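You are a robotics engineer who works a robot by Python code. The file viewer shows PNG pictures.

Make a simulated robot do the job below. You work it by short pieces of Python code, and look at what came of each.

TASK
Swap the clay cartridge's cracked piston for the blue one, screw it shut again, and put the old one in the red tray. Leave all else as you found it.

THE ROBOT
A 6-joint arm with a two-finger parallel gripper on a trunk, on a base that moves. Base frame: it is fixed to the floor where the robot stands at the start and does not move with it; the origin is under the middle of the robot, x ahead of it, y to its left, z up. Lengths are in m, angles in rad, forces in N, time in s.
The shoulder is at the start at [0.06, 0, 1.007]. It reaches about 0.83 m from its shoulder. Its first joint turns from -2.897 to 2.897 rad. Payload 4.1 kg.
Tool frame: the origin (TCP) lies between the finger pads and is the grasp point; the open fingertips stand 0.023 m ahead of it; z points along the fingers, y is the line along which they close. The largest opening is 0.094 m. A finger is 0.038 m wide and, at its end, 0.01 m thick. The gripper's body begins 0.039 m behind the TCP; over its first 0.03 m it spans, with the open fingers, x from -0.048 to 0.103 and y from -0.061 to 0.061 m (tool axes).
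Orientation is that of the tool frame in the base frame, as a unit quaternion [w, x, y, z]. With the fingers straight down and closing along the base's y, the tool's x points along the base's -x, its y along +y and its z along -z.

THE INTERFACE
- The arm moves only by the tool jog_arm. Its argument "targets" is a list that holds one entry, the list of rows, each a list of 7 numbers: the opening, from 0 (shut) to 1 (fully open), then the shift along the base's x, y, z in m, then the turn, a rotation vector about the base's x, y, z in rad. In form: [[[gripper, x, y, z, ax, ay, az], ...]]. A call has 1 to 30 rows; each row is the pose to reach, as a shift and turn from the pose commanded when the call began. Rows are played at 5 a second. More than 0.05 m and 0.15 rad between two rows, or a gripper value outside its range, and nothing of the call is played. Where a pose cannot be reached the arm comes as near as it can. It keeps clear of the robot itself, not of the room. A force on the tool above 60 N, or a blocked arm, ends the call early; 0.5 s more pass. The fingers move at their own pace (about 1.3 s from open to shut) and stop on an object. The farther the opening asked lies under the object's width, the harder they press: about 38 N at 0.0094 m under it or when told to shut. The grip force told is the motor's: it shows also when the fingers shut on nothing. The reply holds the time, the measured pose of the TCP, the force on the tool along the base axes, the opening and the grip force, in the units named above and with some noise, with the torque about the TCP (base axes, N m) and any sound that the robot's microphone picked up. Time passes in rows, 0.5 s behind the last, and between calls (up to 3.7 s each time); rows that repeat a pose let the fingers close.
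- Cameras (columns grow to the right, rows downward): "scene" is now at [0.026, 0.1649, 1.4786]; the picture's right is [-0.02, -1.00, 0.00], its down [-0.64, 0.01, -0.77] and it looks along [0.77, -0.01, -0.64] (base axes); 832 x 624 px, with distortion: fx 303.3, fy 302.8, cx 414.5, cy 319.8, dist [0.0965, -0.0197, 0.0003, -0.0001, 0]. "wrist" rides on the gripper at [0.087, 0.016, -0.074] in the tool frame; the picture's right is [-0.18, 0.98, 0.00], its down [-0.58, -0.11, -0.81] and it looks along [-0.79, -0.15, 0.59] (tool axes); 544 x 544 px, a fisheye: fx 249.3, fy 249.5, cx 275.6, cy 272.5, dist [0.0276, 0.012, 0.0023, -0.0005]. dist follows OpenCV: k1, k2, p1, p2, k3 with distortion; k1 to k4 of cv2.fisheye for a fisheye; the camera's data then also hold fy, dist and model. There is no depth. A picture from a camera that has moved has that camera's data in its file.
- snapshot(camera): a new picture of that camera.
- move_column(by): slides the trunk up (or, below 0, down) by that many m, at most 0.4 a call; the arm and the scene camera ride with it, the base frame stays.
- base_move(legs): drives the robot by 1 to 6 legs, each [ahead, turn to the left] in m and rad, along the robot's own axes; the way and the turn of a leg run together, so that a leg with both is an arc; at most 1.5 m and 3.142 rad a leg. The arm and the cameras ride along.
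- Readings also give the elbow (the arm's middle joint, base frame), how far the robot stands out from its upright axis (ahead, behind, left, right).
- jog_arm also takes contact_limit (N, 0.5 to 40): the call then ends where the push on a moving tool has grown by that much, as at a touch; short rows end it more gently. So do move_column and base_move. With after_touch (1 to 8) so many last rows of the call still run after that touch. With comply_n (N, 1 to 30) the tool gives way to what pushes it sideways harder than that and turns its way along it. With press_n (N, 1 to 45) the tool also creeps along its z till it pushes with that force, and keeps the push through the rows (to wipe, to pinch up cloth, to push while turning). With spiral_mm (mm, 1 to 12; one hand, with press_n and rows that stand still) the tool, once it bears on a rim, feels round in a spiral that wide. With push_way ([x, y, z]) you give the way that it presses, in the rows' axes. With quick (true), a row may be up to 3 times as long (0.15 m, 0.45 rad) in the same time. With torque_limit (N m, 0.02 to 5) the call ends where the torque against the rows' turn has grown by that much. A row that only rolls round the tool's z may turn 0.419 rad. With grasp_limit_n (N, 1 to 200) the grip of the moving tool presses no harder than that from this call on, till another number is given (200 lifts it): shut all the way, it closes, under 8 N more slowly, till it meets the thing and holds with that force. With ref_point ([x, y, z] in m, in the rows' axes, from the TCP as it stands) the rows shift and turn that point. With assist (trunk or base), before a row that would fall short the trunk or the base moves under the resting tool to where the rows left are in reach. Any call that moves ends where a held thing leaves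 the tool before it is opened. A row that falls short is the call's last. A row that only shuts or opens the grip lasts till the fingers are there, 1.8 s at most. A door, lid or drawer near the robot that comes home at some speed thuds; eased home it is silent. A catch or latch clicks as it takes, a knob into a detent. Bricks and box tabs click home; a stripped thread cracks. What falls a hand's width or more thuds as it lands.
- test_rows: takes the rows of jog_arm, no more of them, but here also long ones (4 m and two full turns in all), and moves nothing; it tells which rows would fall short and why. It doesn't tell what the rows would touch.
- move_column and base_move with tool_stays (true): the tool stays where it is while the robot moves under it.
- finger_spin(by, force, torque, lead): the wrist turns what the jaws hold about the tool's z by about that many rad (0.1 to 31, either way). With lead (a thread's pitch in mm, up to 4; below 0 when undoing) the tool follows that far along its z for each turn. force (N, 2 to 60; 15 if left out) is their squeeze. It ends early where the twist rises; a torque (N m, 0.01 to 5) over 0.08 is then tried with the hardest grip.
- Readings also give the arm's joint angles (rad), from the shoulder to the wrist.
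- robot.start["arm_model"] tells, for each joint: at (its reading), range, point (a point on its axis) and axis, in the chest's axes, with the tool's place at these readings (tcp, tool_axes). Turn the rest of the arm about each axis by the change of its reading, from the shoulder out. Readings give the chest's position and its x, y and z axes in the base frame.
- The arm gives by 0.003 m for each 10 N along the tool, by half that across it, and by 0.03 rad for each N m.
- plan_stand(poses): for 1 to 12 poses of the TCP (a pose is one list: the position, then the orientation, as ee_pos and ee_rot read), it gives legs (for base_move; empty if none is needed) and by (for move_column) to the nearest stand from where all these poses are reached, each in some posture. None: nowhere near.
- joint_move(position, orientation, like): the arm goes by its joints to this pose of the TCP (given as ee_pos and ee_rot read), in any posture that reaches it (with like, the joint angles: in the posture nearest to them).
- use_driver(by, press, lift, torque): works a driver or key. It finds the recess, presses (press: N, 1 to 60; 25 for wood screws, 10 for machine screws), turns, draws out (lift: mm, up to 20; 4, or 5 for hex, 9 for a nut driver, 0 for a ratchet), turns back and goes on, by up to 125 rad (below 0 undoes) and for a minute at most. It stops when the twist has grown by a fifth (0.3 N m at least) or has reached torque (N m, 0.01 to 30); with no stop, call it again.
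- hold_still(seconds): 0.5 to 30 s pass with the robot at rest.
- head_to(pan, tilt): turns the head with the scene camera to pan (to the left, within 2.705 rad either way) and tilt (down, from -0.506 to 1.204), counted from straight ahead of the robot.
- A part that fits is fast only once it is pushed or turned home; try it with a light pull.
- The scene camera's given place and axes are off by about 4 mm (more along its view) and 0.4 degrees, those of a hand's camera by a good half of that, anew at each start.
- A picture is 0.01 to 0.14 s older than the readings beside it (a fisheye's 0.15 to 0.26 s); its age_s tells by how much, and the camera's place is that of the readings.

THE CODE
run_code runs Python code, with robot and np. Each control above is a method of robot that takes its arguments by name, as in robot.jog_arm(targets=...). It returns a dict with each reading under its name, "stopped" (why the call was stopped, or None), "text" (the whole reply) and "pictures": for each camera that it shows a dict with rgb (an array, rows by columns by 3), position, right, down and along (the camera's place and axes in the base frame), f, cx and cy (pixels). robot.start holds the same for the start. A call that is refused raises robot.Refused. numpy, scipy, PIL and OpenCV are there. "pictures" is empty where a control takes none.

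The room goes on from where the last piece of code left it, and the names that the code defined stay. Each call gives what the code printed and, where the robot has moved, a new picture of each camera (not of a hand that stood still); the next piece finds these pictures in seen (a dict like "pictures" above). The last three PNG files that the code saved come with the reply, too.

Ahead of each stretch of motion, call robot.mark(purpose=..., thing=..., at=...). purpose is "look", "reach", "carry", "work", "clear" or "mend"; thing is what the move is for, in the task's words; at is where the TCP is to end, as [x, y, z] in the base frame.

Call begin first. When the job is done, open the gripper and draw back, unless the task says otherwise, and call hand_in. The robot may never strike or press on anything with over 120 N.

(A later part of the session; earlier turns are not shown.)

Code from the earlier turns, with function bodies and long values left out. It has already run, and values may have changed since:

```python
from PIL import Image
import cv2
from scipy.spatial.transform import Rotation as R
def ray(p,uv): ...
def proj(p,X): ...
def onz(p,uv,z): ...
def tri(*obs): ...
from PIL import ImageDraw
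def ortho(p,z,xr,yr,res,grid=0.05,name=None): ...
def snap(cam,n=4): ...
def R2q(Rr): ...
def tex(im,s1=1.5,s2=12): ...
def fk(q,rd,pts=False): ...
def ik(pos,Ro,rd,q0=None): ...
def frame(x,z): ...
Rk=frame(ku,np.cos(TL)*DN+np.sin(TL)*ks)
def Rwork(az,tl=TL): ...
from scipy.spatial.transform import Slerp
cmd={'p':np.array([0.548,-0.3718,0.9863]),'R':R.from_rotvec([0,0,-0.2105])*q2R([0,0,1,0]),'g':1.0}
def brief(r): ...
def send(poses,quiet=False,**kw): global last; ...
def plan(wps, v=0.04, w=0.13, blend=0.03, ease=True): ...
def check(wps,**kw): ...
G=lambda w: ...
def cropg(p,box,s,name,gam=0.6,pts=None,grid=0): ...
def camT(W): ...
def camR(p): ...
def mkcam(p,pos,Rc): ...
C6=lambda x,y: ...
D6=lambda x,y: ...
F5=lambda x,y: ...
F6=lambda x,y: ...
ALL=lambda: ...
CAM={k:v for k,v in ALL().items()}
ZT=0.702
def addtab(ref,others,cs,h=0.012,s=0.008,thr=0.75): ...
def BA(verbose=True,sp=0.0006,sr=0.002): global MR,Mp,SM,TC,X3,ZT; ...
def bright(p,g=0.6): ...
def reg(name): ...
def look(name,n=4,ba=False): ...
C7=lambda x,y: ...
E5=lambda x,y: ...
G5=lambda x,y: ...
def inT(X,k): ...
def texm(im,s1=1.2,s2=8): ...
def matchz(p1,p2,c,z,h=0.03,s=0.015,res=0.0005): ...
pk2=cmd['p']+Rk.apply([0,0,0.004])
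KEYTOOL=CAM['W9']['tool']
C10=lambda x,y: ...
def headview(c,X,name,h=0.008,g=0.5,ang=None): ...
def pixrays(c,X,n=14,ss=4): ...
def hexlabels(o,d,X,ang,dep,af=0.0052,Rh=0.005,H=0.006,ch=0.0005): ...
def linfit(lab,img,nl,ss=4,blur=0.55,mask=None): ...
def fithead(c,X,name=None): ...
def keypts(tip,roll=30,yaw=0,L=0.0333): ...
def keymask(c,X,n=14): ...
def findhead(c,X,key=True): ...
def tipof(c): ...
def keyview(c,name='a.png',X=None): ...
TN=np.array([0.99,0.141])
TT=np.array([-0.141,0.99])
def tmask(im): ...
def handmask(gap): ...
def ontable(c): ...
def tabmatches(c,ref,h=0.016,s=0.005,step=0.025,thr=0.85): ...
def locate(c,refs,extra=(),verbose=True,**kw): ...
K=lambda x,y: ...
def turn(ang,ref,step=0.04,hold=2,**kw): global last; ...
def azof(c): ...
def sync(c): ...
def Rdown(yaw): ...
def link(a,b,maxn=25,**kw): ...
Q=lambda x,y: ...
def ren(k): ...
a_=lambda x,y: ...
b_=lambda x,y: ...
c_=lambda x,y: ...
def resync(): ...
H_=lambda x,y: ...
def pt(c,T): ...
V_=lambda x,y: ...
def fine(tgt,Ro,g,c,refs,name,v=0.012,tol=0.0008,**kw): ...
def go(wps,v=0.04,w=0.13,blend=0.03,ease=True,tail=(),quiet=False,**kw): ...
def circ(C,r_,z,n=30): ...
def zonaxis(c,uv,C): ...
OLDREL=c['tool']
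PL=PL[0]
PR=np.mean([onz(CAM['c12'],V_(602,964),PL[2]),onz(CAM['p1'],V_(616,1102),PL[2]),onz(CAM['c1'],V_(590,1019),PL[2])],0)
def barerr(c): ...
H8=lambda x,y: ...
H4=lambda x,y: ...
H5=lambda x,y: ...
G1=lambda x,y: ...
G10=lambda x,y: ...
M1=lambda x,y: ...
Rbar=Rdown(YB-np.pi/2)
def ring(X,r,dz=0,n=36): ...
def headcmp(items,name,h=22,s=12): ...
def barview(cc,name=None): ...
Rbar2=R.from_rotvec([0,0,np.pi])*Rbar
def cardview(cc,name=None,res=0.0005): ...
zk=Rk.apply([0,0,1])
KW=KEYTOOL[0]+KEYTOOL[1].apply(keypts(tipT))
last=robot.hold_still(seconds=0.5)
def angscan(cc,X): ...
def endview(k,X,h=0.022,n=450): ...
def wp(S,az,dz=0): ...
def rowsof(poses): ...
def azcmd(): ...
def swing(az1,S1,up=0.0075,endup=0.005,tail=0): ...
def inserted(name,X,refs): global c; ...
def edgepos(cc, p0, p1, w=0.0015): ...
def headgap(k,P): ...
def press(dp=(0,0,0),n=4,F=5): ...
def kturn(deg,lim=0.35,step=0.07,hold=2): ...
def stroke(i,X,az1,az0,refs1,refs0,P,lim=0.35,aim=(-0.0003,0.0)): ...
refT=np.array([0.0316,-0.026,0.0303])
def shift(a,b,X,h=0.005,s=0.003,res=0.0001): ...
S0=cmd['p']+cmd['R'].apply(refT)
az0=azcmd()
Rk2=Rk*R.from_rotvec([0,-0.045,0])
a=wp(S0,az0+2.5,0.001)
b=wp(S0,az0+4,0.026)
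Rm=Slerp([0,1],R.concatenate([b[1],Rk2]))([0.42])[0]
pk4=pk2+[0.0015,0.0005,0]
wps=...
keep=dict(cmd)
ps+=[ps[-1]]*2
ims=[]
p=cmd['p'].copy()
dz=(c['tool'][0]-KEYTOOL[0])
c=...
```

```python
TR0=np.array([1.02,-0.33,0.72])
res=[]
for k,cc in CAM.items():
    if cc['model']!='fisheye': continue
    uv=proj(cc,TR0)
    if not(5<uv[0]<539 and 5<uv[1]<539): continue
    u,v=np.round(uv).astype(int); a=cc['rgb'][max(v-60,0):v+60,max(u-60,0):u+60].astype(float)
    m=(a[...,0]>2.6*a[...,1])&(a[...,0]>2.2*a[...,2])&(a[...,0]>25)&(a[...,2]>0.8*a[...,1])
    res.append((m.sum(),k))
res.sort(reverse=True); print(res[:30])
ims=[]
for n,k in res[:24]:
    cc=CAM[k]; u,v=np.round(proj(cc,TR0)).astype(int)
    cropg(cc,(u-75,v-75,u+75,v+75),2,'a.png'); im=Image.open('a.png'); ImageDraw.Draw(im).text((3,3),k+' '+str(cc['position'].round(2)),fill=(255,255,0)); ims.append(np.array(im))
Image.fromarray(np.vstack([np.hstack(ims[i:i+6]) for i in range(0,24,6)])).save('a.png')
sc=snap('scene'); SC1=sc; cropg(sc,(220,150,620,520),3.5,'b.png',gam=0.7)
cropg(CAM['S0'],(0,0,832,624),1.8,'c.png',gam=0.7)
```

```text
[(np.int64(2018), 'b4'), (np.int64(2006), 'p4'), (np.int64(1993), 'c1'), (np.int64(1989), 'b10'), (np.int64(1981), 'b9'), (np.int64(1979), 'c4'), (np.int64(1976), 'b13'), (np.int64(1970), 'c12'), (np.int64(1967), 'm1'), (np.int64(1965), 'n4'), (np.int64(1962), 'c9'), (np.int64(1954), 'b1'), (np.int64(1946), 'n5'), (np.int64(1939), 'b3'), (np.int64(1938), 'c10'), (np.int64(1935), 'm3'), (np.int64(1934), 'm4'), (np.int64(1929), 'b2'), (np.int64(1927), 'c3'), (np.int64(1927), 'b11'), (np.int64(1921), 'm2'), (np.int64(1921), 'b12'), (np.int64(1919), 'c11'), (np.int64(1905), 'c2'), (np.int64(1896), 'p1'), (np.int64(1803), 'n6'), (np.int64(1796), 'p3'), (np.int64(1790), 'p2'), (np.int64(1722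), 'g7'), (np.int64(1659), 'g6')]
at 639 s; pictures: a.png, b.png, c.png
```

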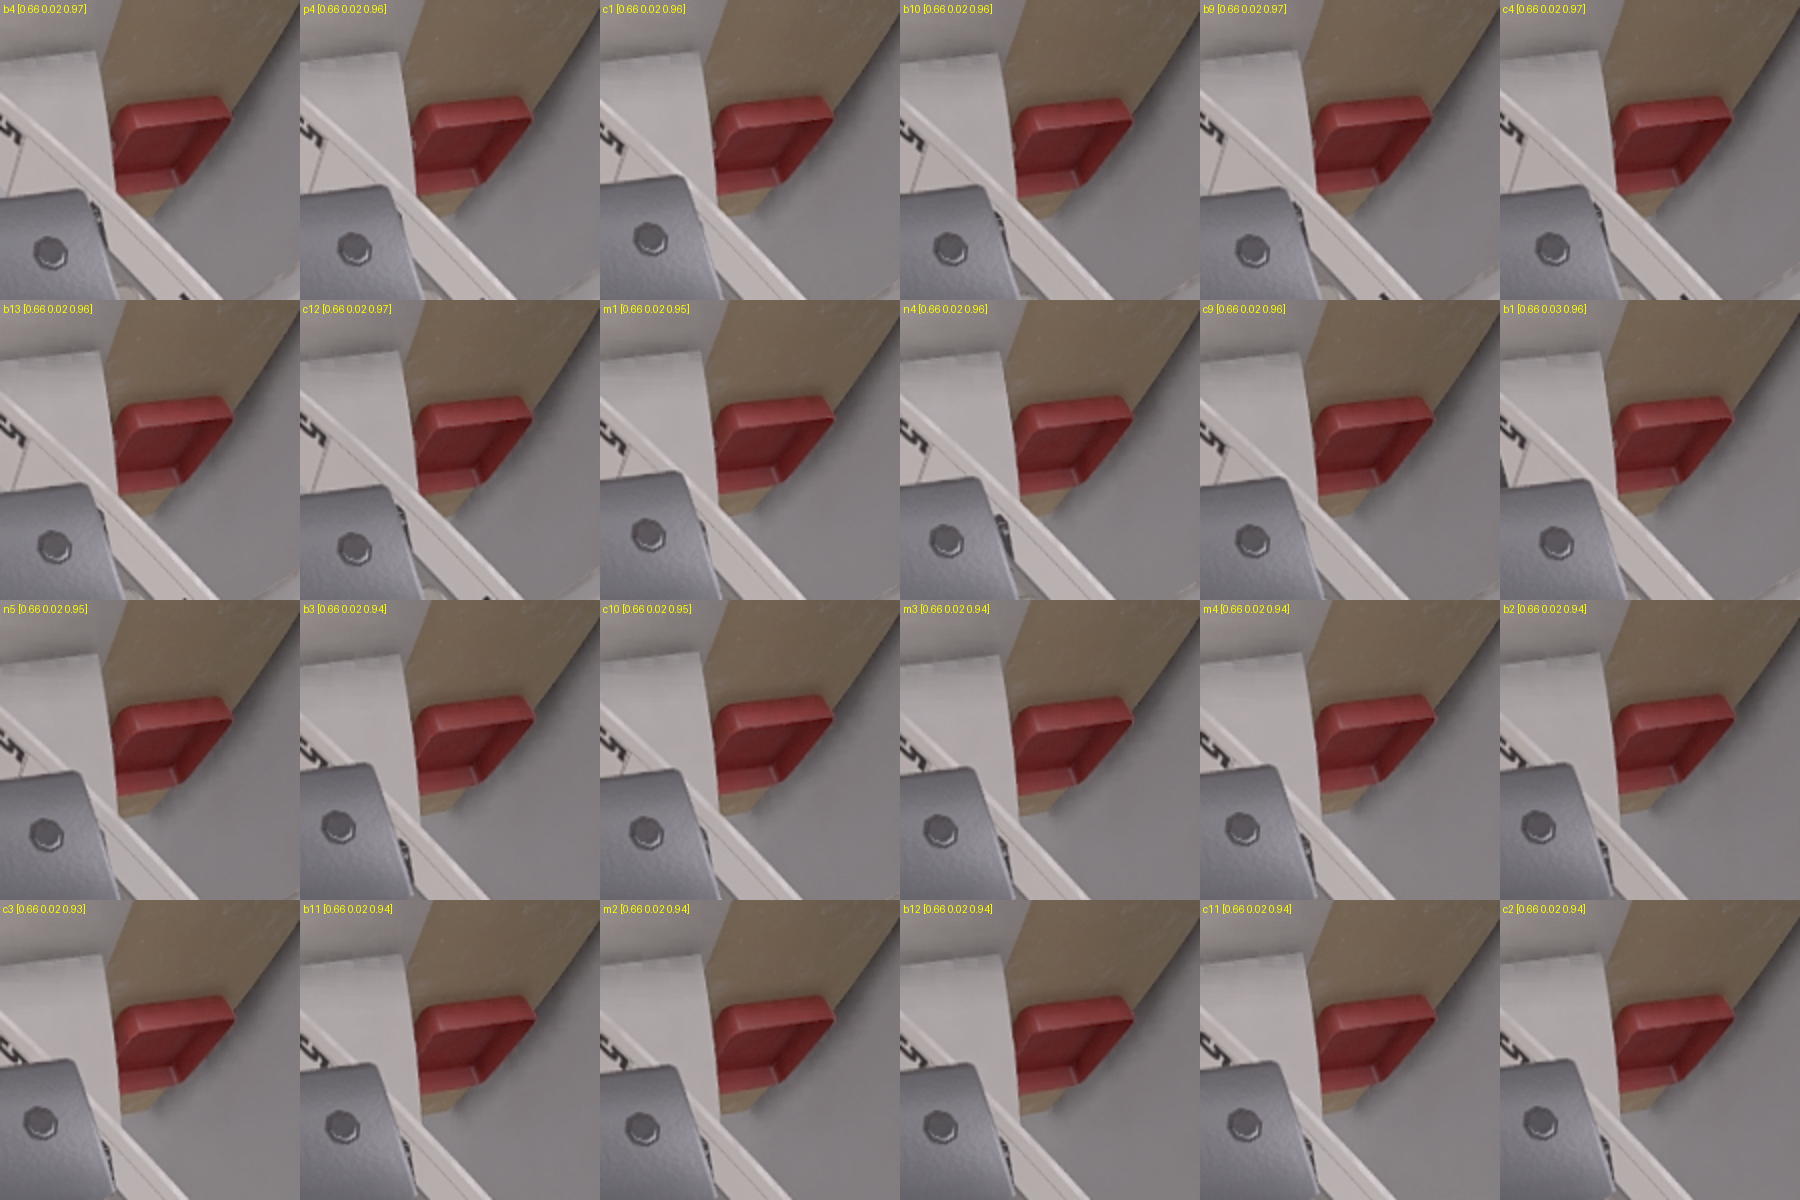

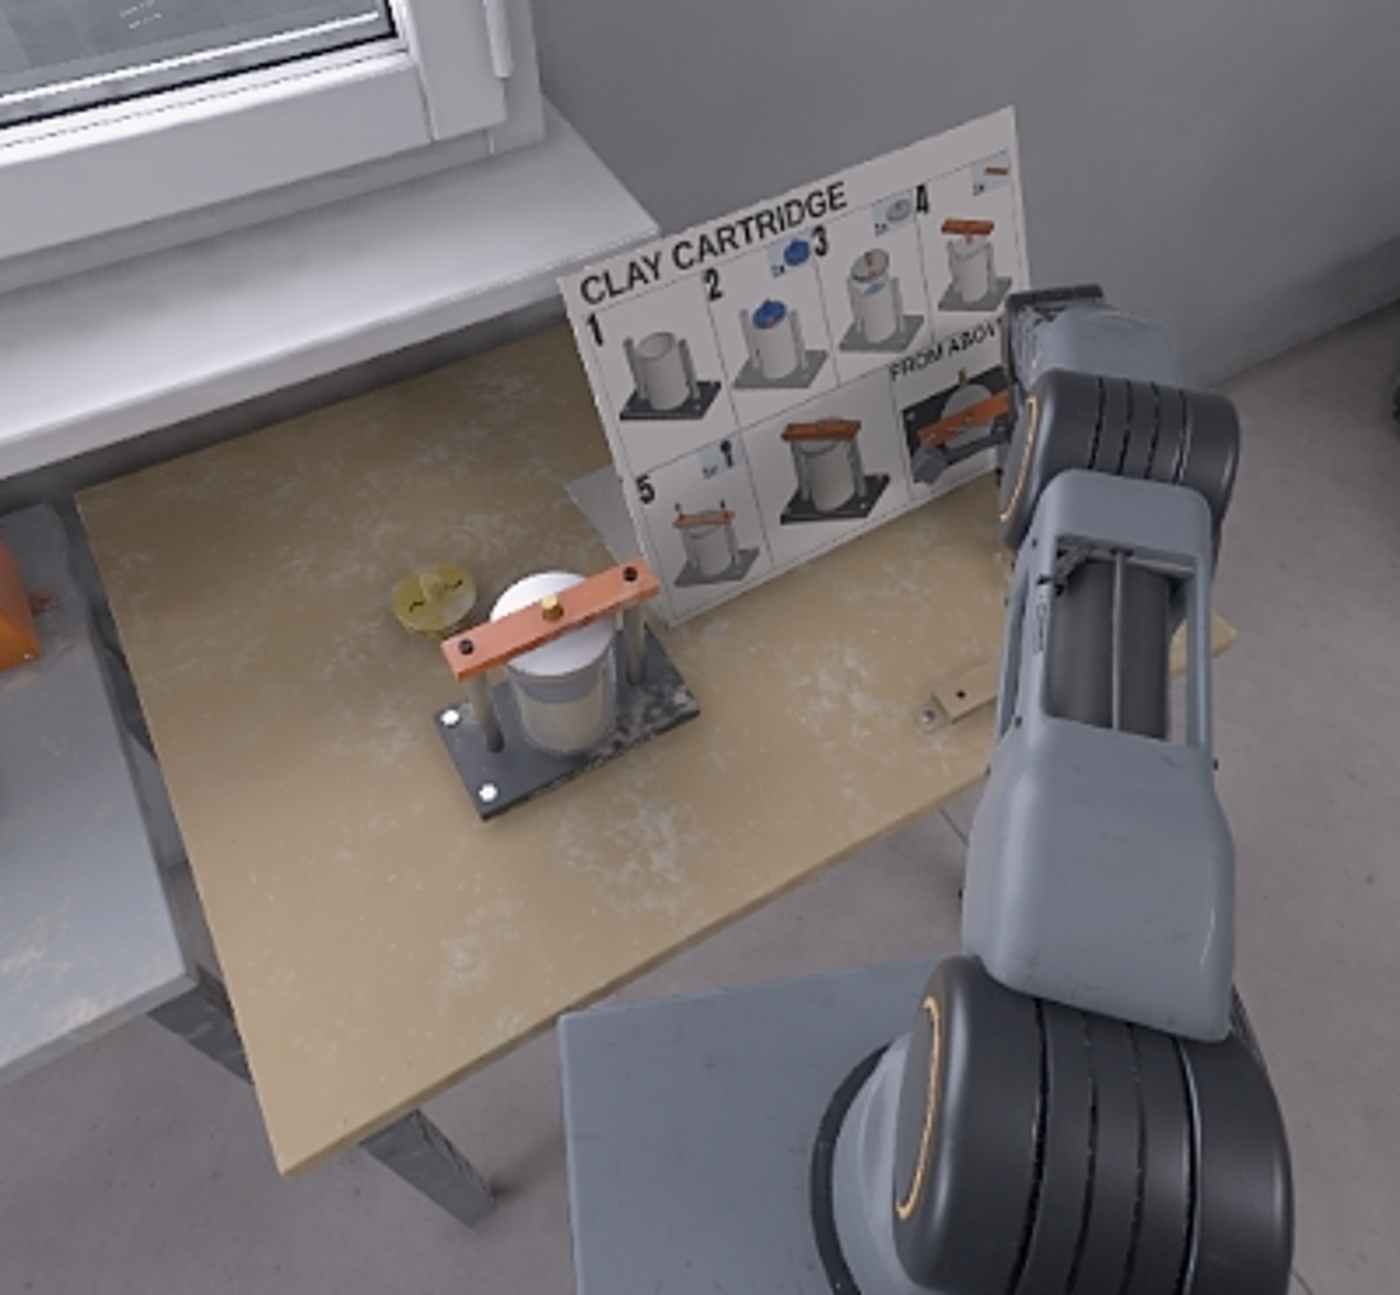

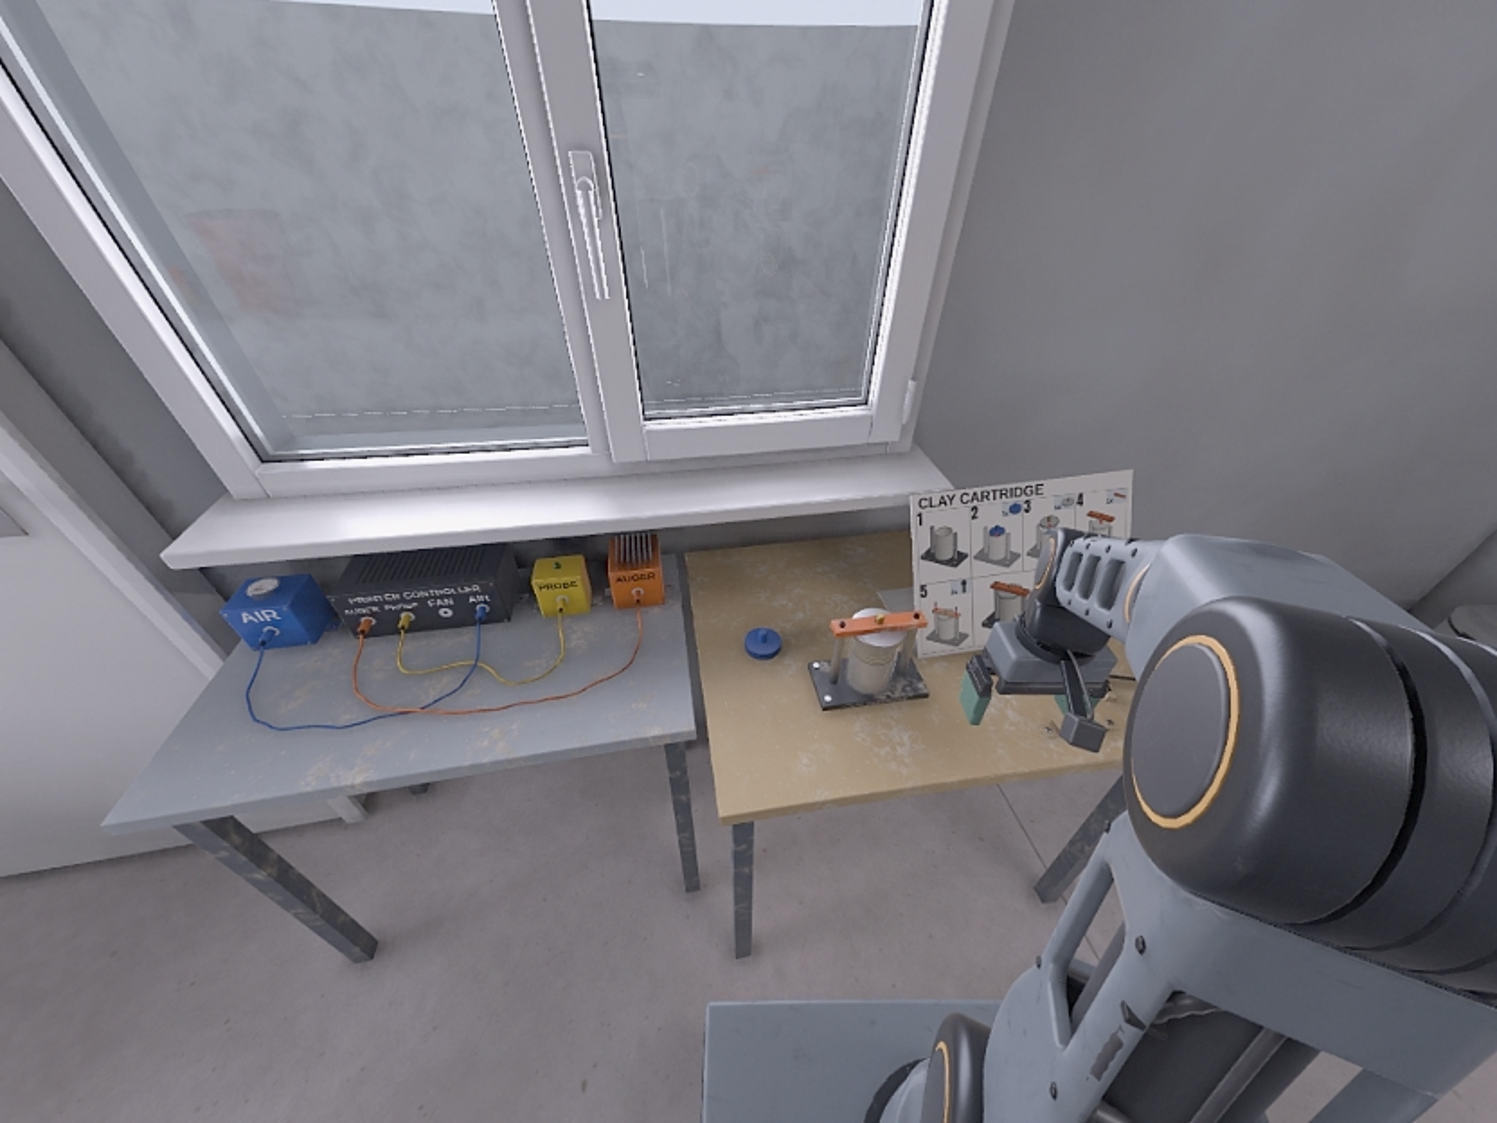

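```python
print([(k,CAM[k]['position'].round(2),int(n)) for n,k in res[24:75]])
BX={}
def panel(ks,X,h,s,name):
    ims=[]
    for k in ks:
        cc=CAM[k]; u,v=np.round(proj(cc,X)).astype(int); BX[k]=(u-h,v-h,s,len(ims)*2*h*s)
        cropg(cc,(u-h,v-h,u+h,v+h),s,name); im=Image.open(name); ImageDraw.Draw(im).text((3,3),k+' '+str(cc['position'].round(3)),fill=(255,255,0)); ims.append(np.array(im))
    Image.fromarray(np.hstack(ims)).save(name)
def px(k,x,y): b=BX[k]; return np.array([b[0]+(x-b[3]+0.5)/b[2]-0.5,b[1]+(y+0.5)/b[2]-0.5])
panel(['p3','n6','p5'],TR0,60,5,'a.png')
Image.fromarray(np.hstack([np.array(ortho(bright(CAM['b4'],0.6),z,(0.85,1.25),(-0.65,-0.1),0.0007)) for z in(ZT,ZT+0.04)])).save('b.png')
Image.fromarray(np.hstack([bright(CAM[k],0.6)['rgb'] for k in('b4','p5','n1')])).save('c.png')
```

```text
[('p1', array([0.65, 0.02, 0.94]), 1896), ('n6', array([0.66, 0.02, 0.9 ]), 1803), ('p3', array([0.66, 0.02, 0.9 ]), 1796), ('p2', array([0.66, 0.02, 0.9 ]), 1790), ('g7', array([ 0.67, -0.04,  0.95]), 1722), ('g6', array([ 0.67, -0.04,  0.95]), 1659), ('e4', array([0.65, 0.09, 0.97]), 1588), ('e7', array([0.65, 0.08, 0.95]), 1579), ('e5', array([0.65, 0.08, 0.97]), 1578), ('e6', array([0.65, 0.08, 0.95]), 1569), ('g5', array([ 0.67, -0.04,  0.97]), 1522), ('g4', array([ 0.67, -0.04,  0.97]), 1394), ('c6', array([0.57, 0.19, 0.84]), 790), ('c7', array([0.57, 0.2 , 0.83]), 731), ('c8', array([0.57, 0.19, 0.81]), 711), ('c5', array([0.57, 0.19, 0.81]), 707), ('f5', array([ 0.64, -0.04,  0.95]), 700), ('f1', array([ 0.57, -0.04,  0.95]), 313), ('e11', array([ 0.57, -0.04,  0.95]), 307), ('l1', array([0.56, 0.  , 0.96]), 306), ('l2', array([0.56, 0.  , 0.95]), 223), ('p5', array([0.8 , 0.1 , 0.82]), 36), ('k3', array([ 0.58, -0.15,  0.94]), 17), ('v2', array([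 0.58, -0.13,  0.94]), 12), ('k2', array([ 0.58, -0.13,  0.94]), 12), ('v1', array([ 0.58, -0.13,  0.94]), 10), ('k1', array([ 0.58, -0.13,  0.95]), 10), ('q8', array([ 0.58, -0.12,  0.94]), 9), ('q11', array([ 0.58, -0.12,  0.95]), 9), ('W10', array([ 0.58, -0.15,  0.97]), 6), ('k10', array([ 0.56, -0.01,  0.95]), 4), ('k9', array([ 0.56, -0.01,  0.95]), 3), ('k8', array([ 0.56, -0.01,  0.95]), 3), ('n3', array([0.74, 0.2 , 0.81]), 1), ('w6', array([ 0.56, -0.03,  0.94]), 0), ('w5', array([ 0.57, -0.03,  0.94]), 0), ('w4', array([ 0.58, -0.05,  0.95]), 0), ('w3', array([ 0.59, -0.06,  0.95]), 0), ('w2', array([ 0.59, -0.06,  0.95]), 0), ('w1', array([ 0.58, -0.06,  0.96]), 0), ('u1', array([ 0.62, -0.2 ,  0.94]), 0), ('s3', array([ 0.58, -0.12,  0.95]), 0), ('s2', array([ 0.58, -0.12,  0.95]), 0), ('s1', array([ 0.58, -0.12,  0.98]), 0), ('q9', array([ 0.62, -0.2 ,  0.95]), 0), ('q7', array([ 0.59, -0.16,  0.95]), 0), ('q6', array([ 0.6 , -0.19,  0.95]), 0), ('q5', array([ 0.61, -0.19,  0.95]), 0), ('q4', array([ 0.6 , -0.19,  0.96]), 0), ('q10', array([ 0.62, -0.2 ,  0.95]), 0), ('n2', array([0.74, 0.21, 0.82]), 0)]
at 639 s; pictures: a.png, b.png, c.png
```

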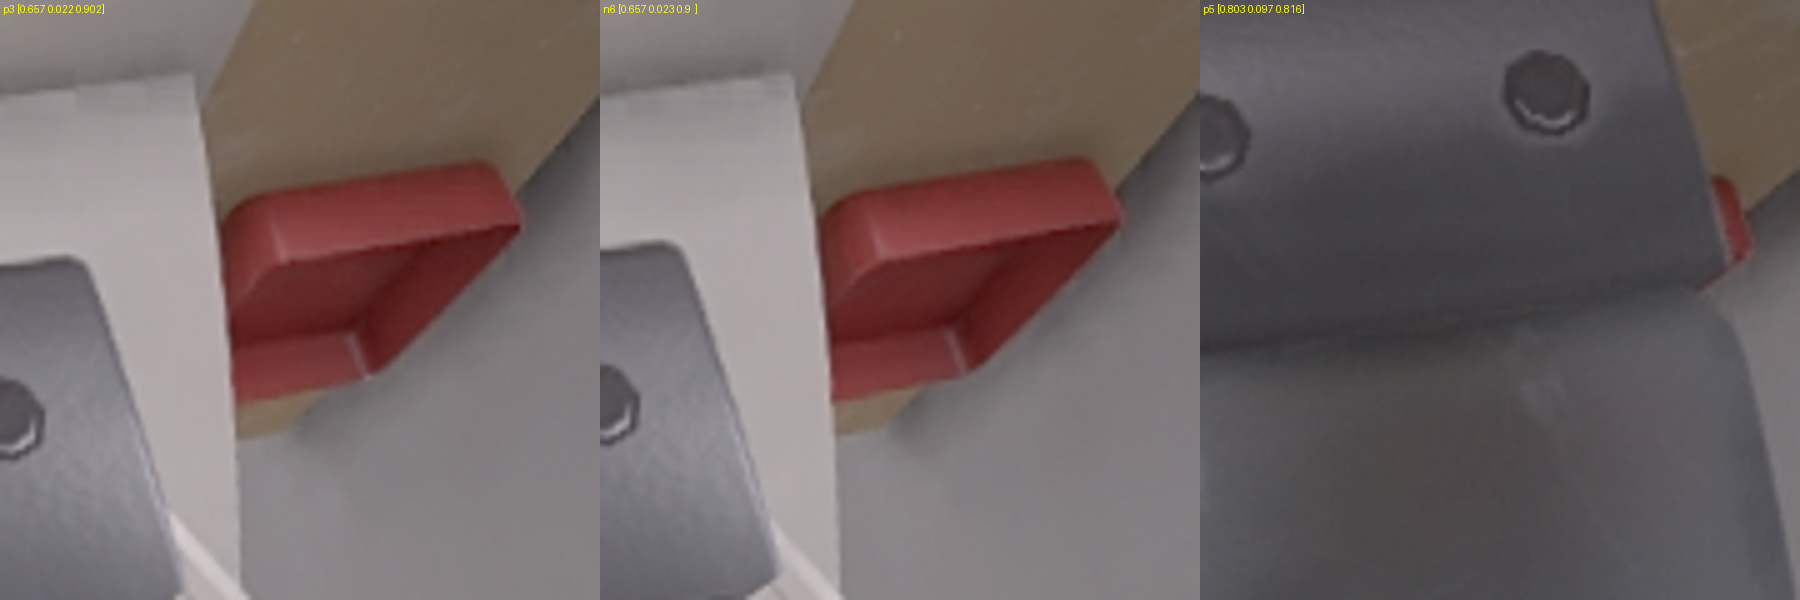

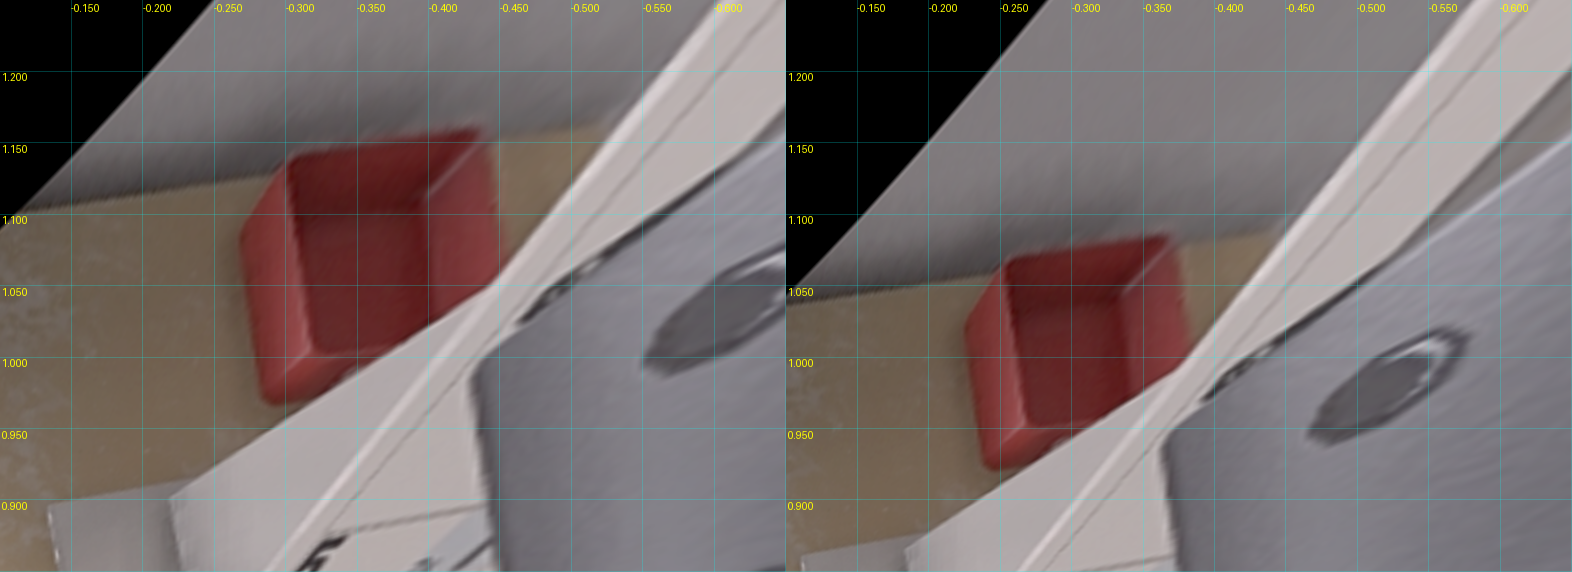

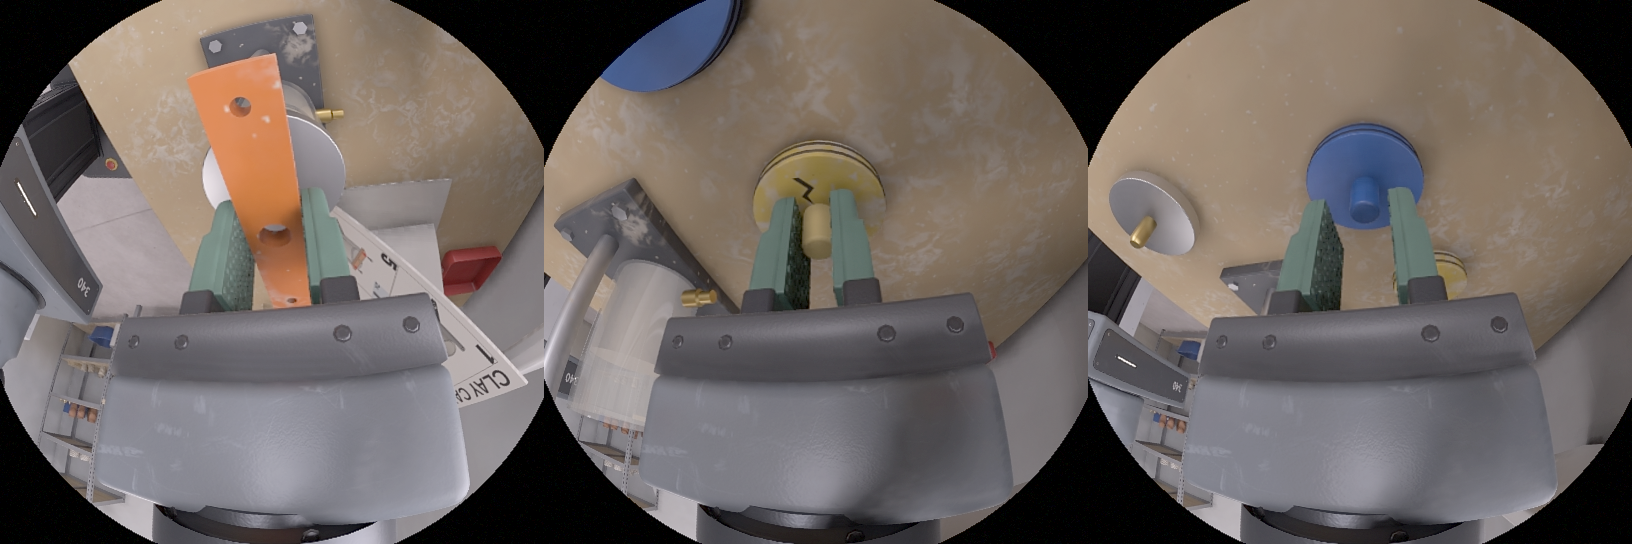

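```python
ortho(bright(SC1,0.7),0.0,(-0.3,1.5),(-2.0,0.2),0.002,grid=0.1,name='a.png')
AB=lambda X:np.array([np.array(X)[:2]@TN,np.array(X)[:2]@TT])
XY=lambda a,b:a*np.array(TN)+b*np.array(TT)
print(TN,TT)
for uv in[(568,260),(600,245),(620,236)]: print('wall foot',AB(onz(SC1,uv,0)))
print('table RF corner',AB(onz(SC1,(573,331),ZT)))
for n,(u0,u1) in dict(cardTR=((1133/1.8,470/1.8),(220+1013/3.5,150+106/3.5)),cardTL=((909/1.8,493/1.8),(220+557/3.5,150+279/3.5)),sillR=((952/1.8,488/1.8),(220+660/3.5,150+232/3.5)),sillRB=((915/1.8,443/1.8),(220+545/3.5,150+97/3.5))).items():
    X,e=tri((CAM['S0'],np.array(u0)-0.25),(SC1,np.array(u1)-0.35)); print(n,X,AB(X),e)
X,e=tri((CAM['b4'],(527,382)),(SC1,(220+557/3.5-0.35,150+279/3.5-0.35)),(CAM['q8'],(425,213))); print('cardTL',X,AB(X),e)
TRC=np.array([1.036,-0.340,ZT+0.003]); print(AB(TRC))
print(OLDREL)
Rt=Rbar2
print(robot.plan_stand(poses=[list(map(float,TRC+[0,0,0.047]))+list(map(float,np.roll(Rt.as_quat(),1))),list(map(float,TRC+[0,0,0.2]))+list(map(float,np.roll(Rt.as_quat(),1)))])['text'])
cropg(CAM['x3'],(0,0,544,544),2,'b.png',gam=0.7)
```

```text
[0.99  0.141] [-0.141  0.99 ]
wall foot [ 1.0846 -1.6747]
wall foot [ 1.0881 -1.9633]
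wall foot [ 1.0877 -2.1484]
table RF corner [ 0.448 -0.681]
cardTR [ 0.9478 -0.5687  0.9532] [ 0.8581 -0.6967] [array([-0.64, -0.16]), array([0.62, 0.13])]
cardTL [ 0.8519 -0.1364  0.9705] [ 0.8241 -0.2552] [array([0.11, 0.12]), array([-0.18, -0.11])]
sillR [ 0.9174 -0.2379  0.9396] [ 0.8747 -0.3648] [array([0.12, 0.11]), array([-0.17, -0.09])]
sillRB [ 1.0822 -0.2022  0.9584] [ 1.0429 -0.3528] [array([-1.05, -2.06]), array([2.  , 2.63])]
cardTL [ 0.8549 -0.1383  0.9656] [ 0.8269 -0.2575] [array([2.36, 1.02]), array([0.37, 0.6 ]), array([-0.47,  0.54])]
[ 0.9777 -0.4827]
(array([0.8   , 0.0108, 0.7456]), Rotation.from_matrix(array([[-0.1511,  0.9885,  0.0008],
                            [ 0.9885,  0.1511, -0.0045],
                            [-0.0045,  0.0001, -1.    ]])))
legs: [[0.0, -0.244], [0.3092, 0.0], [0.0, 0.768]]
by: 0.0
at 639 s; pictures: scene, wrist, a.png, b.png
```

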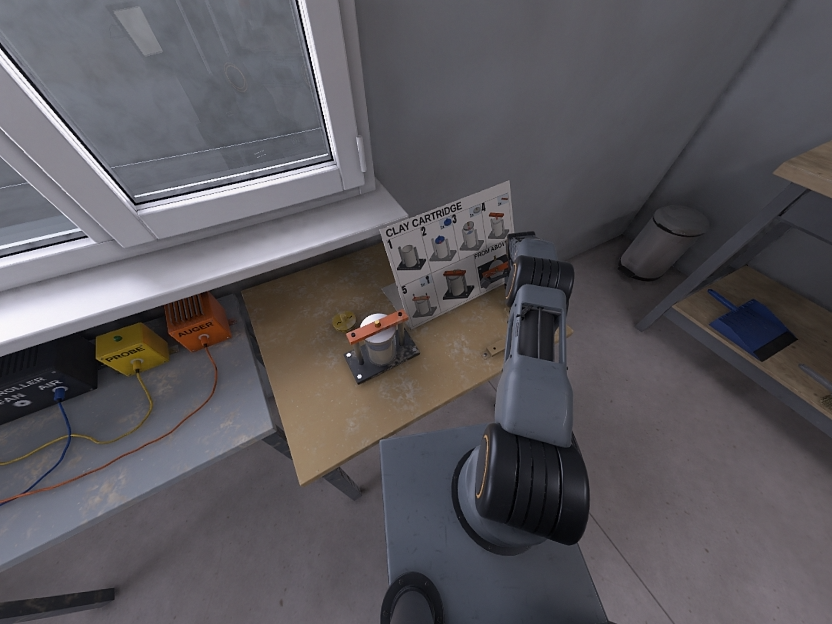

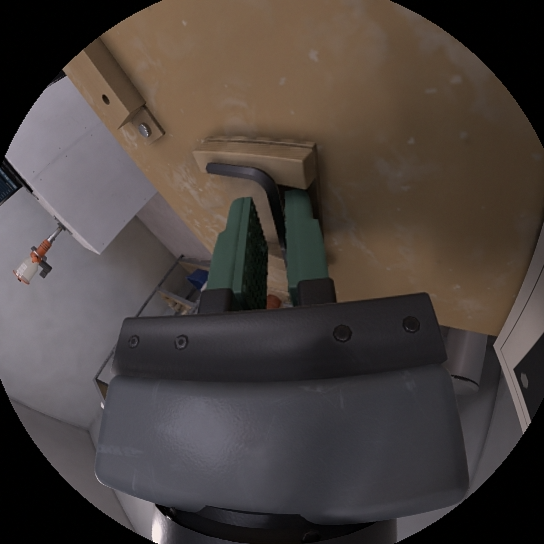

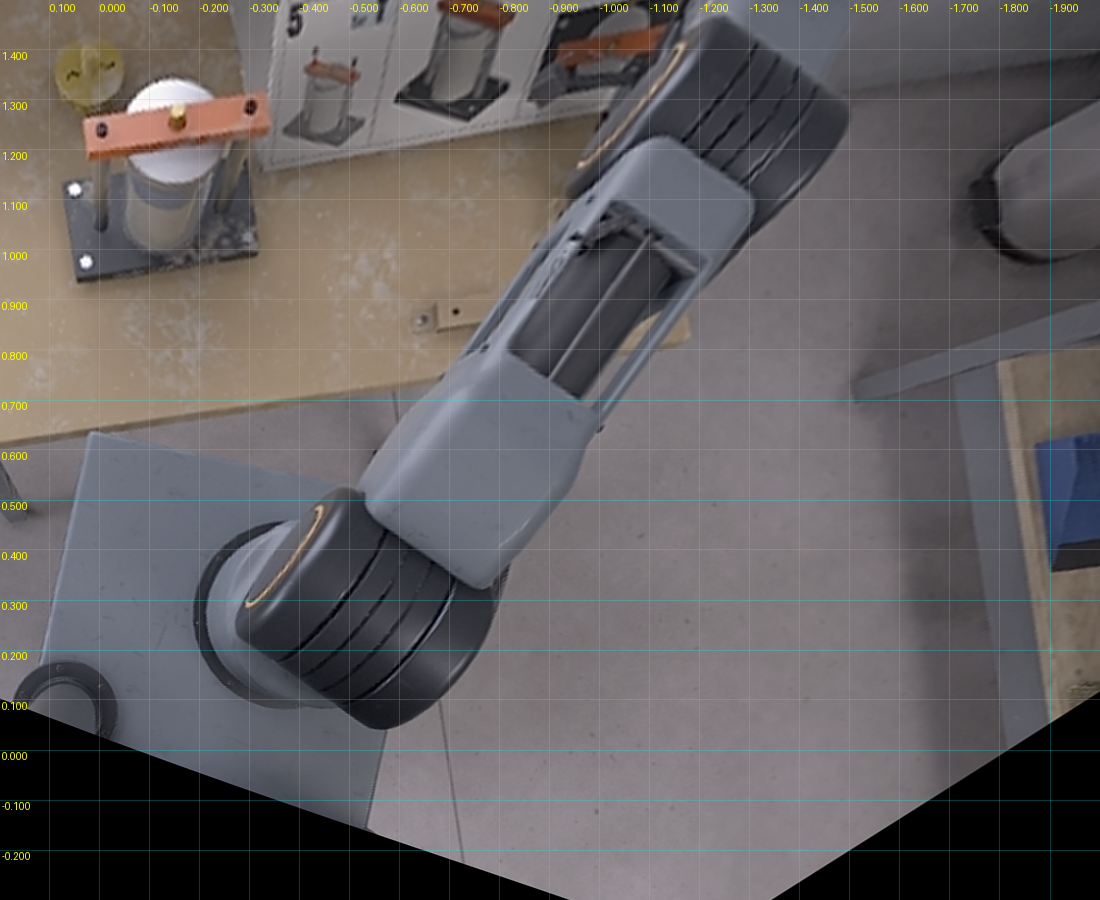

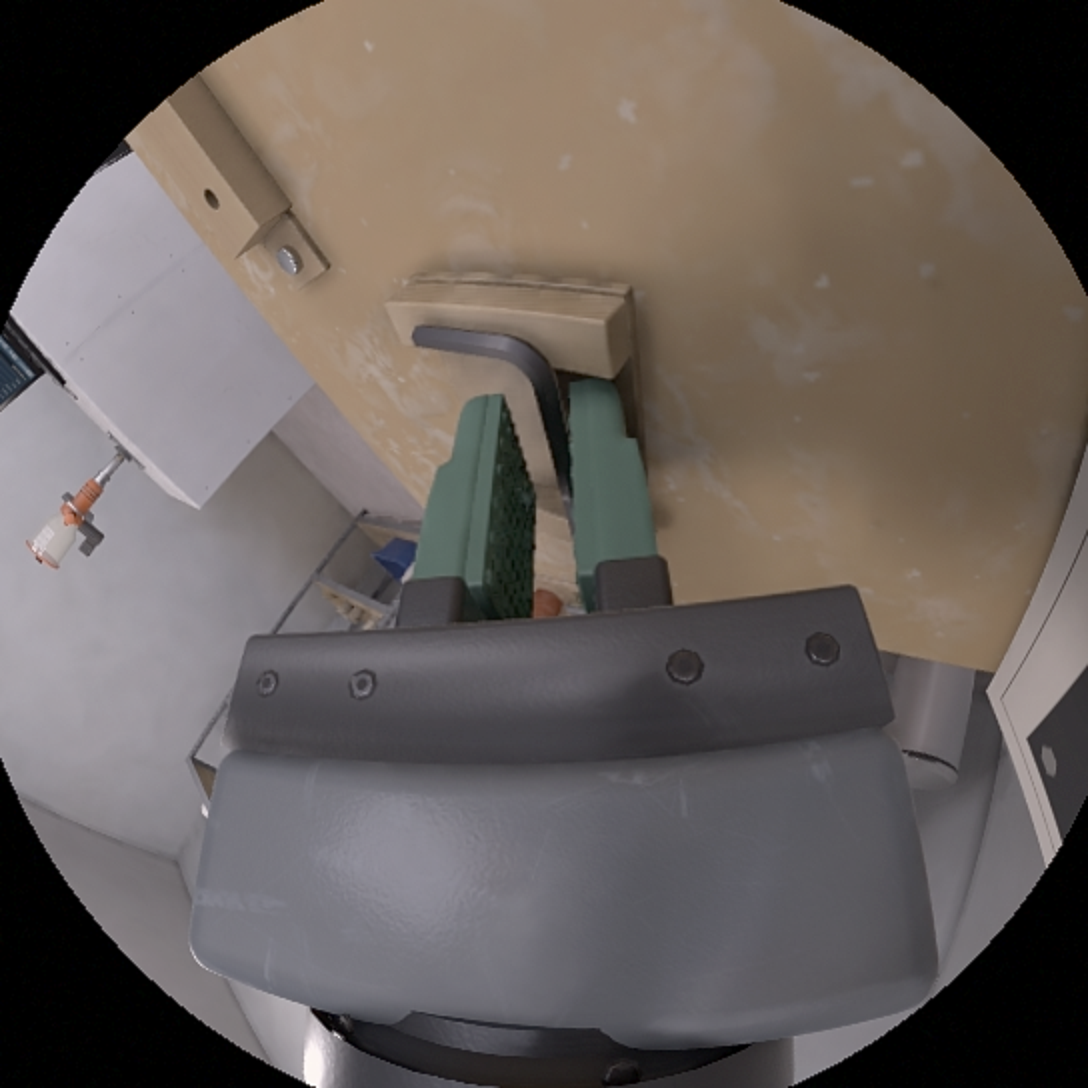

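```python
def lineAB(a,z,b0=-0.45,b1=0.6): return np.array([np.r_[XY(a,b),z] for b in np.arange(b0,b1,0.02)])
cropg(CAM['v1'],(330,0,544,300),3,'a.png',gam=0.8); A_=np.array(Image.open('a.png'))
cropg(CAM['w6'],(330,0,544,300),3,'a.png',gam=0.8); B_=np.array(Image.open('a.png'))
Image.fromarray(np.hstack([A_,B_])).save('a.png')
cropg(SC1,(280,160,440,300),7,'b.png',gam=0.9)
```

```text
at 639 s; pictures: a.png, b.png
```

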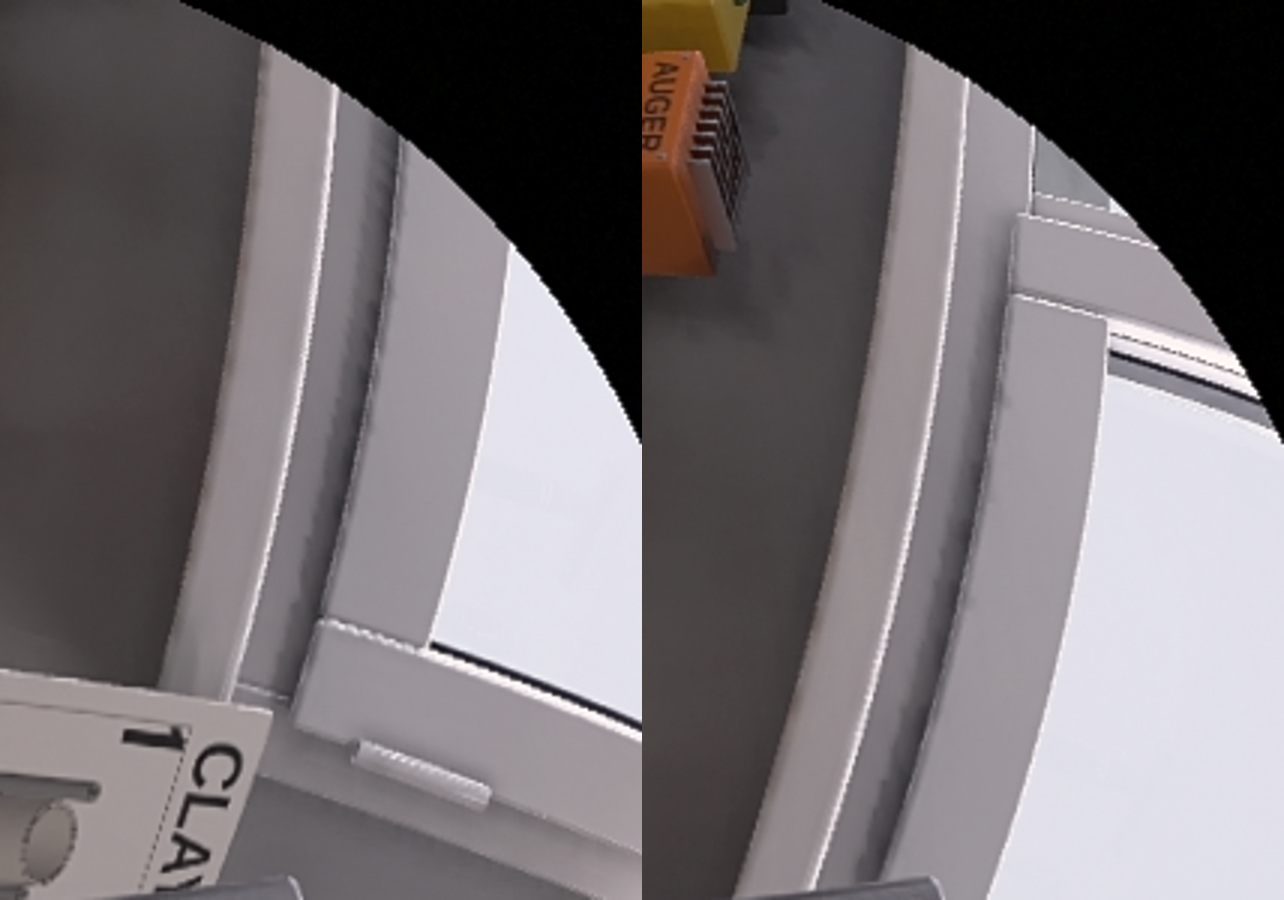

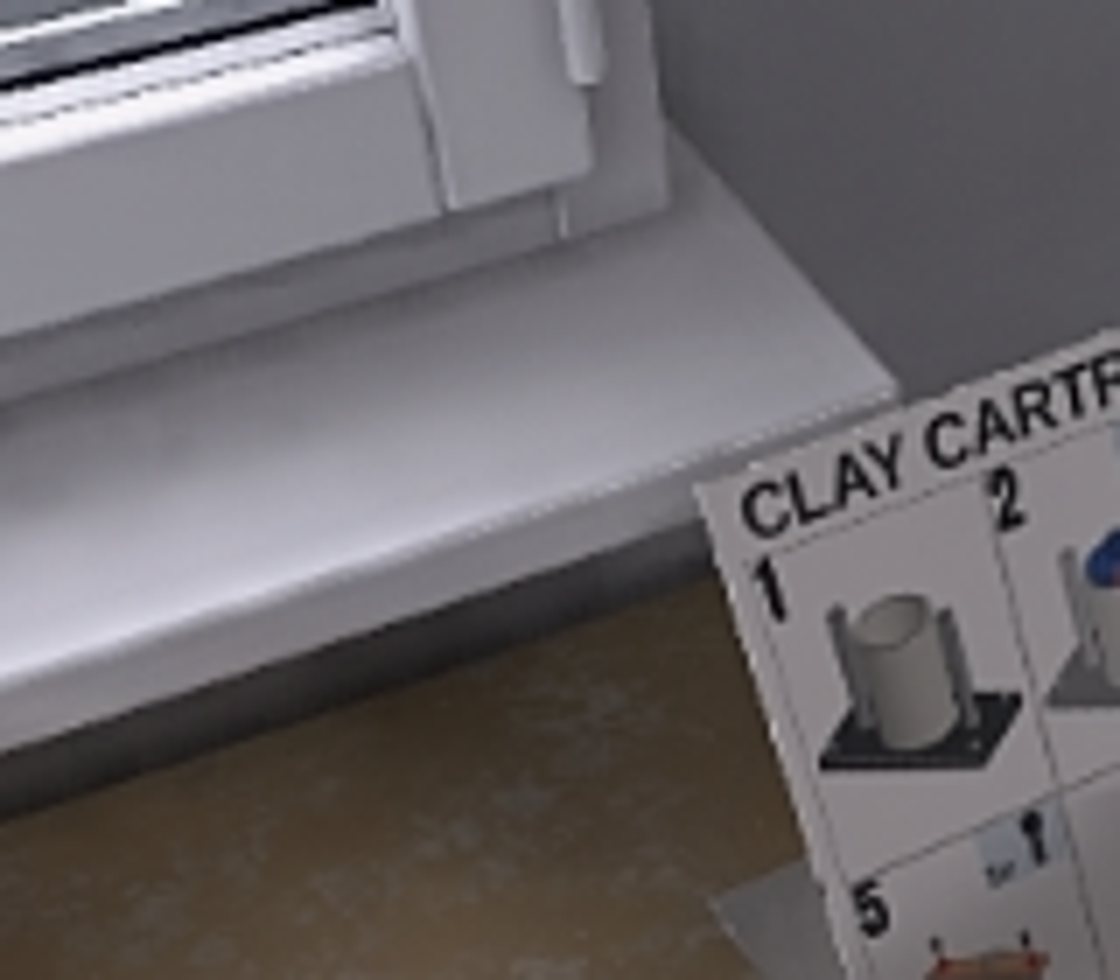

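```python
def az2(obs):
    A=[];b=[]
    for cc,uv in obs:
        d=ray(cc,uv); o=cc['position']; d2=np.array([d[:2]@TN,d[2]]); n=np.array([-d2[1],d2[0]])/np.linalg.norm(d2); A.append(n); b.append(n@[o[:2]@TN,o[2]])
    return np.linalg.lstsq(np.array(A),np.array(b),rcond=None)[0]
s1_=lambda x,y:(280+x/7-0.43,160+y/7-0.43)
top=az2([(SC1,s1_(560,503)),(CAM['v1'],(330+286/3,470/3))]); bot=az2([(SC1,s1_(500,588)),(CAM['v1'],(330+203/3,470/3))]); print('sill top',top,'bottom',bot)
print('sill front right',AB(onz(SC1,s1_(900,388),top[1])),'back right',AB(onz(SC1,s1_(668,118),top[1])))
print('table back edge',AB(onz(SC1,s1_(350,708),ZT)),AB(onz(CAM['b4'],proj(CAM['b4'],[1.116,-0.2,ZT]),ZT)))
po=np.array(OLDREL[0]); print(AB(po),CAM['p5']['cmd']['p'],CAM['p5']['rd']['ee_pos'],CAM['p5']['rd']['joint angles'],CAM['p5']['rd']['finger_gap'])
Rm=Slerp([0,1],R.concatenate([cmd['R'],Rbar]))([0.6])[0]
wps=[(cmd['p']-0.045*cmd['R'].apply([0,0,1]),None,None),([0.66,-0.33,0.90],Rm,G(0.02)),([0.69,-0.07,0.94],Rbar,G(0.034)),(po+[-0.01,0,0.125],None,G(0.036)),(po+[0,0,0.03],None,None)]
check(wps,blend=0.04)
print(last['text'])
```

```text
sill top [0.8623 0.9515] bottom [0.8666 0.9201]
sill front right [ 0.8629 -0.359 ] back right [ 1.0746 -0.3589]
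table back edge [ 1.0785 -0.1542] [ 1.0766 -0.3554]
[ 0.7935 -0.1021] [0.8005 0.0083 0.7457] [0.8005, 0.0083, 0.7457] [-0.504, 1.117, 0.0, 1.148, -0.002, 0.873, 1.714] 0.0145
[ 0.668 -0.502  0.745] [ 0.39  1.34  0.77 -0.25  1.5   1.21] 0.0
[ 0.681 -0.497  0.773] [ 0.37  1.31  0.75 -0.24  1.55  1.21] 0.0
[ 0.678 -0.467  0.798] [ 0.34  1.12  1.03 -0.21  1.41  1.22] 0.0
[ 0.674 -0.435  0.821] [ 0.3   0.97  1.24 -0.18  1.31  1.23] 0.0
[ 0.67  -0.404  0.845] [ 0.26  0.83  1.4  -0.15  1.23  1.23] 0.0
[ 0.666 -0.372  0.868] [ 0.21  0.71  1.54 -0.12  1.17  1.23] 0.0
[ 0.662 -0.34   0.89 ] [ 0.16  0.6   1.65 -0.09  1.11  1.23] 0.0
[ 0.663 -0.303  0.904] [ 0.09  0.52  1.72 -0.07  1.08  1.26] 0.0
[ 0.668 -0.264  0.91 ] [ 0.02  0.48  1.77 -0.05  1.05  1.31] 0.0
[ 0.672 -0.225  0.916] [-0.07  0.44  1.8  -0.03  1.03  1.37] 0.0
[ 0.677 -0.187  0.922] [-0.15  0.42  1.81 -0.01  1.    1.42] 0.0
[ 0.681 -0.148  0.928] [-0.24  0.41  1.81 -0.    0.99  1.49] 0.0
[ 0.686 -0.109  0.934] [-0.33  0.4   1.8   0.    0.97  1.55] 0.0
[ 0.697 -0.072  0.933] [-0.4   0.43  1.75 -0.    0.96  1.61] 0.0
[ 0.721 -0.045  0.918] [-0.45  0.54  1.63 -0.    0.97  1.66] 0.0
[ 0.748 -0.023  0.9  ] [-0.48  0.66  1.49 -0.    0.99  1.69] 0.0
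[ 0.775 -0.002  0.879] [-0.5   0.79  1.34 -0.    1.02  1.71] 0.0
[0.792 0.01  0.846] [-0.51  0.9   1.23 -0.    1.01  1.72] 0.0
[0.796 0.011 0.811] [-0.51  0.98  1.2  -0.    0.97  1.72] 0.0
[0.799 0.011 0.787] [-0.51  1.03  1.17 -0.    0.94  1.72] 0.0
[0.8   0.011 0.776] [-0.51  1.06  1.16 -0.    0.92  1.72] 0.0
time_s: 638.9
ee_pos: [0.6604, -0.5013, 0.7315]
ee_rot: [-0.184, 0.735, 0.626, -0.184]
ft_force: [-0.1, 0.6, -0.2]
mean force: [0.05, -0.08, 0.79]
torque: [0.04, 0.0, -0.01]
finger_gap: 0.0084
gripper_force: 0.1
joint angles: [0.398, 1.339, 0.0, 0.824, -0.257, 1.449, 1.215]
elbow: [0.5027, -0.3375, 1.0426]
joints allow a turn about the tool's z of: [1.745, -4.189]
trunk travel left (down, up): [-0.437, 0.153]
robot x, y, heading: [0.183, -0.145, -0.213]
stands out: [0.683, 0.26, 0.276, 0.294]
chest position: [0.1865, -0.1475, 1.0061]
chest axes: [[0.9779, -0.209, -0.0001], [0.209, 0.9779, 0.0], [0.0001, 0.0, 1.0]]
head pan, tilt: [-0.152, 0.948]
at 639 s; pictures: none, as the robot has not moved
```

```python
wps=[(cmd['p']-0.045*cmd['R'].apply([0,0,1]),None,None),([0.66,-0.33,0.90],Rm,G(0.02)),([0.69,-0.07,0.94],Rbar,G(0.034)),([0.762,0.005,0.885],None,G(0.036)),([0.775,0.007,0.82],None,None),(po+[0,-0.001,0.032],None,None)]
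robot.mark(purpose="reach",thing="cracked piston",at=list(map(float,po)))
go(wps,blend=0.03,tail=[G(0.036)]*2)
c=locate(look('y1'),['p5','n1']); CAM['y1']=c; print(c['tool'][0]-po)
ims=[]
for k in('y1','p5'):
    cropg(CAM[k],(170,90,390,320),3.5,'a.png',pts=np.vstack([proj(CAM[k],ring([po[0],po[1],ZT+0.0415],0.0078)),proj(CAM[k],ring([po[0],po[1],ZT],0.035,n=72))])); ims.append(np.array(Image.open('a.png')))
Image.fromarray(np.hstack(ims)).save('a.png')
```

```text
time_s: 643.6 | ee_pos: [0.7981, 0.0093, 0.7789] | ee_rot: [0.0, 0.653, 0.758, 0.0] | ft_force: [-0.9, 0.5, 0.7] | mean force: [0.28, -0.18, -0.07] | torque: [0.0, 0.0, -0.04] | finger_gap: 0.0348 | gripper_force: 0.1 | joint angles: [-0.506, 1.051, 0.0, 1.173, 0.0, 0.92, 1.719] | joints allow a turn about the tool's z of: [1.222, -4.712] | chest position: [0.1864, -0.1474, 1.0061]
stopped: None  meas-cmd [-0.0019 -0.0005  0.0013] [ 0.      0.     -0.0009]
locate n 62 inl 62 med 0.08 corr [ 0.0007  0.0013  0.0006 -0.0055  0.0027 -0.001 ] sd [0.0001 0.0001 0.0001] tool-cmd [-0.0007  0.0018  0.0002]
[-0.0007  0.0008  0.0322]
at 644 s; pictures: scene, wrist, a.png
```

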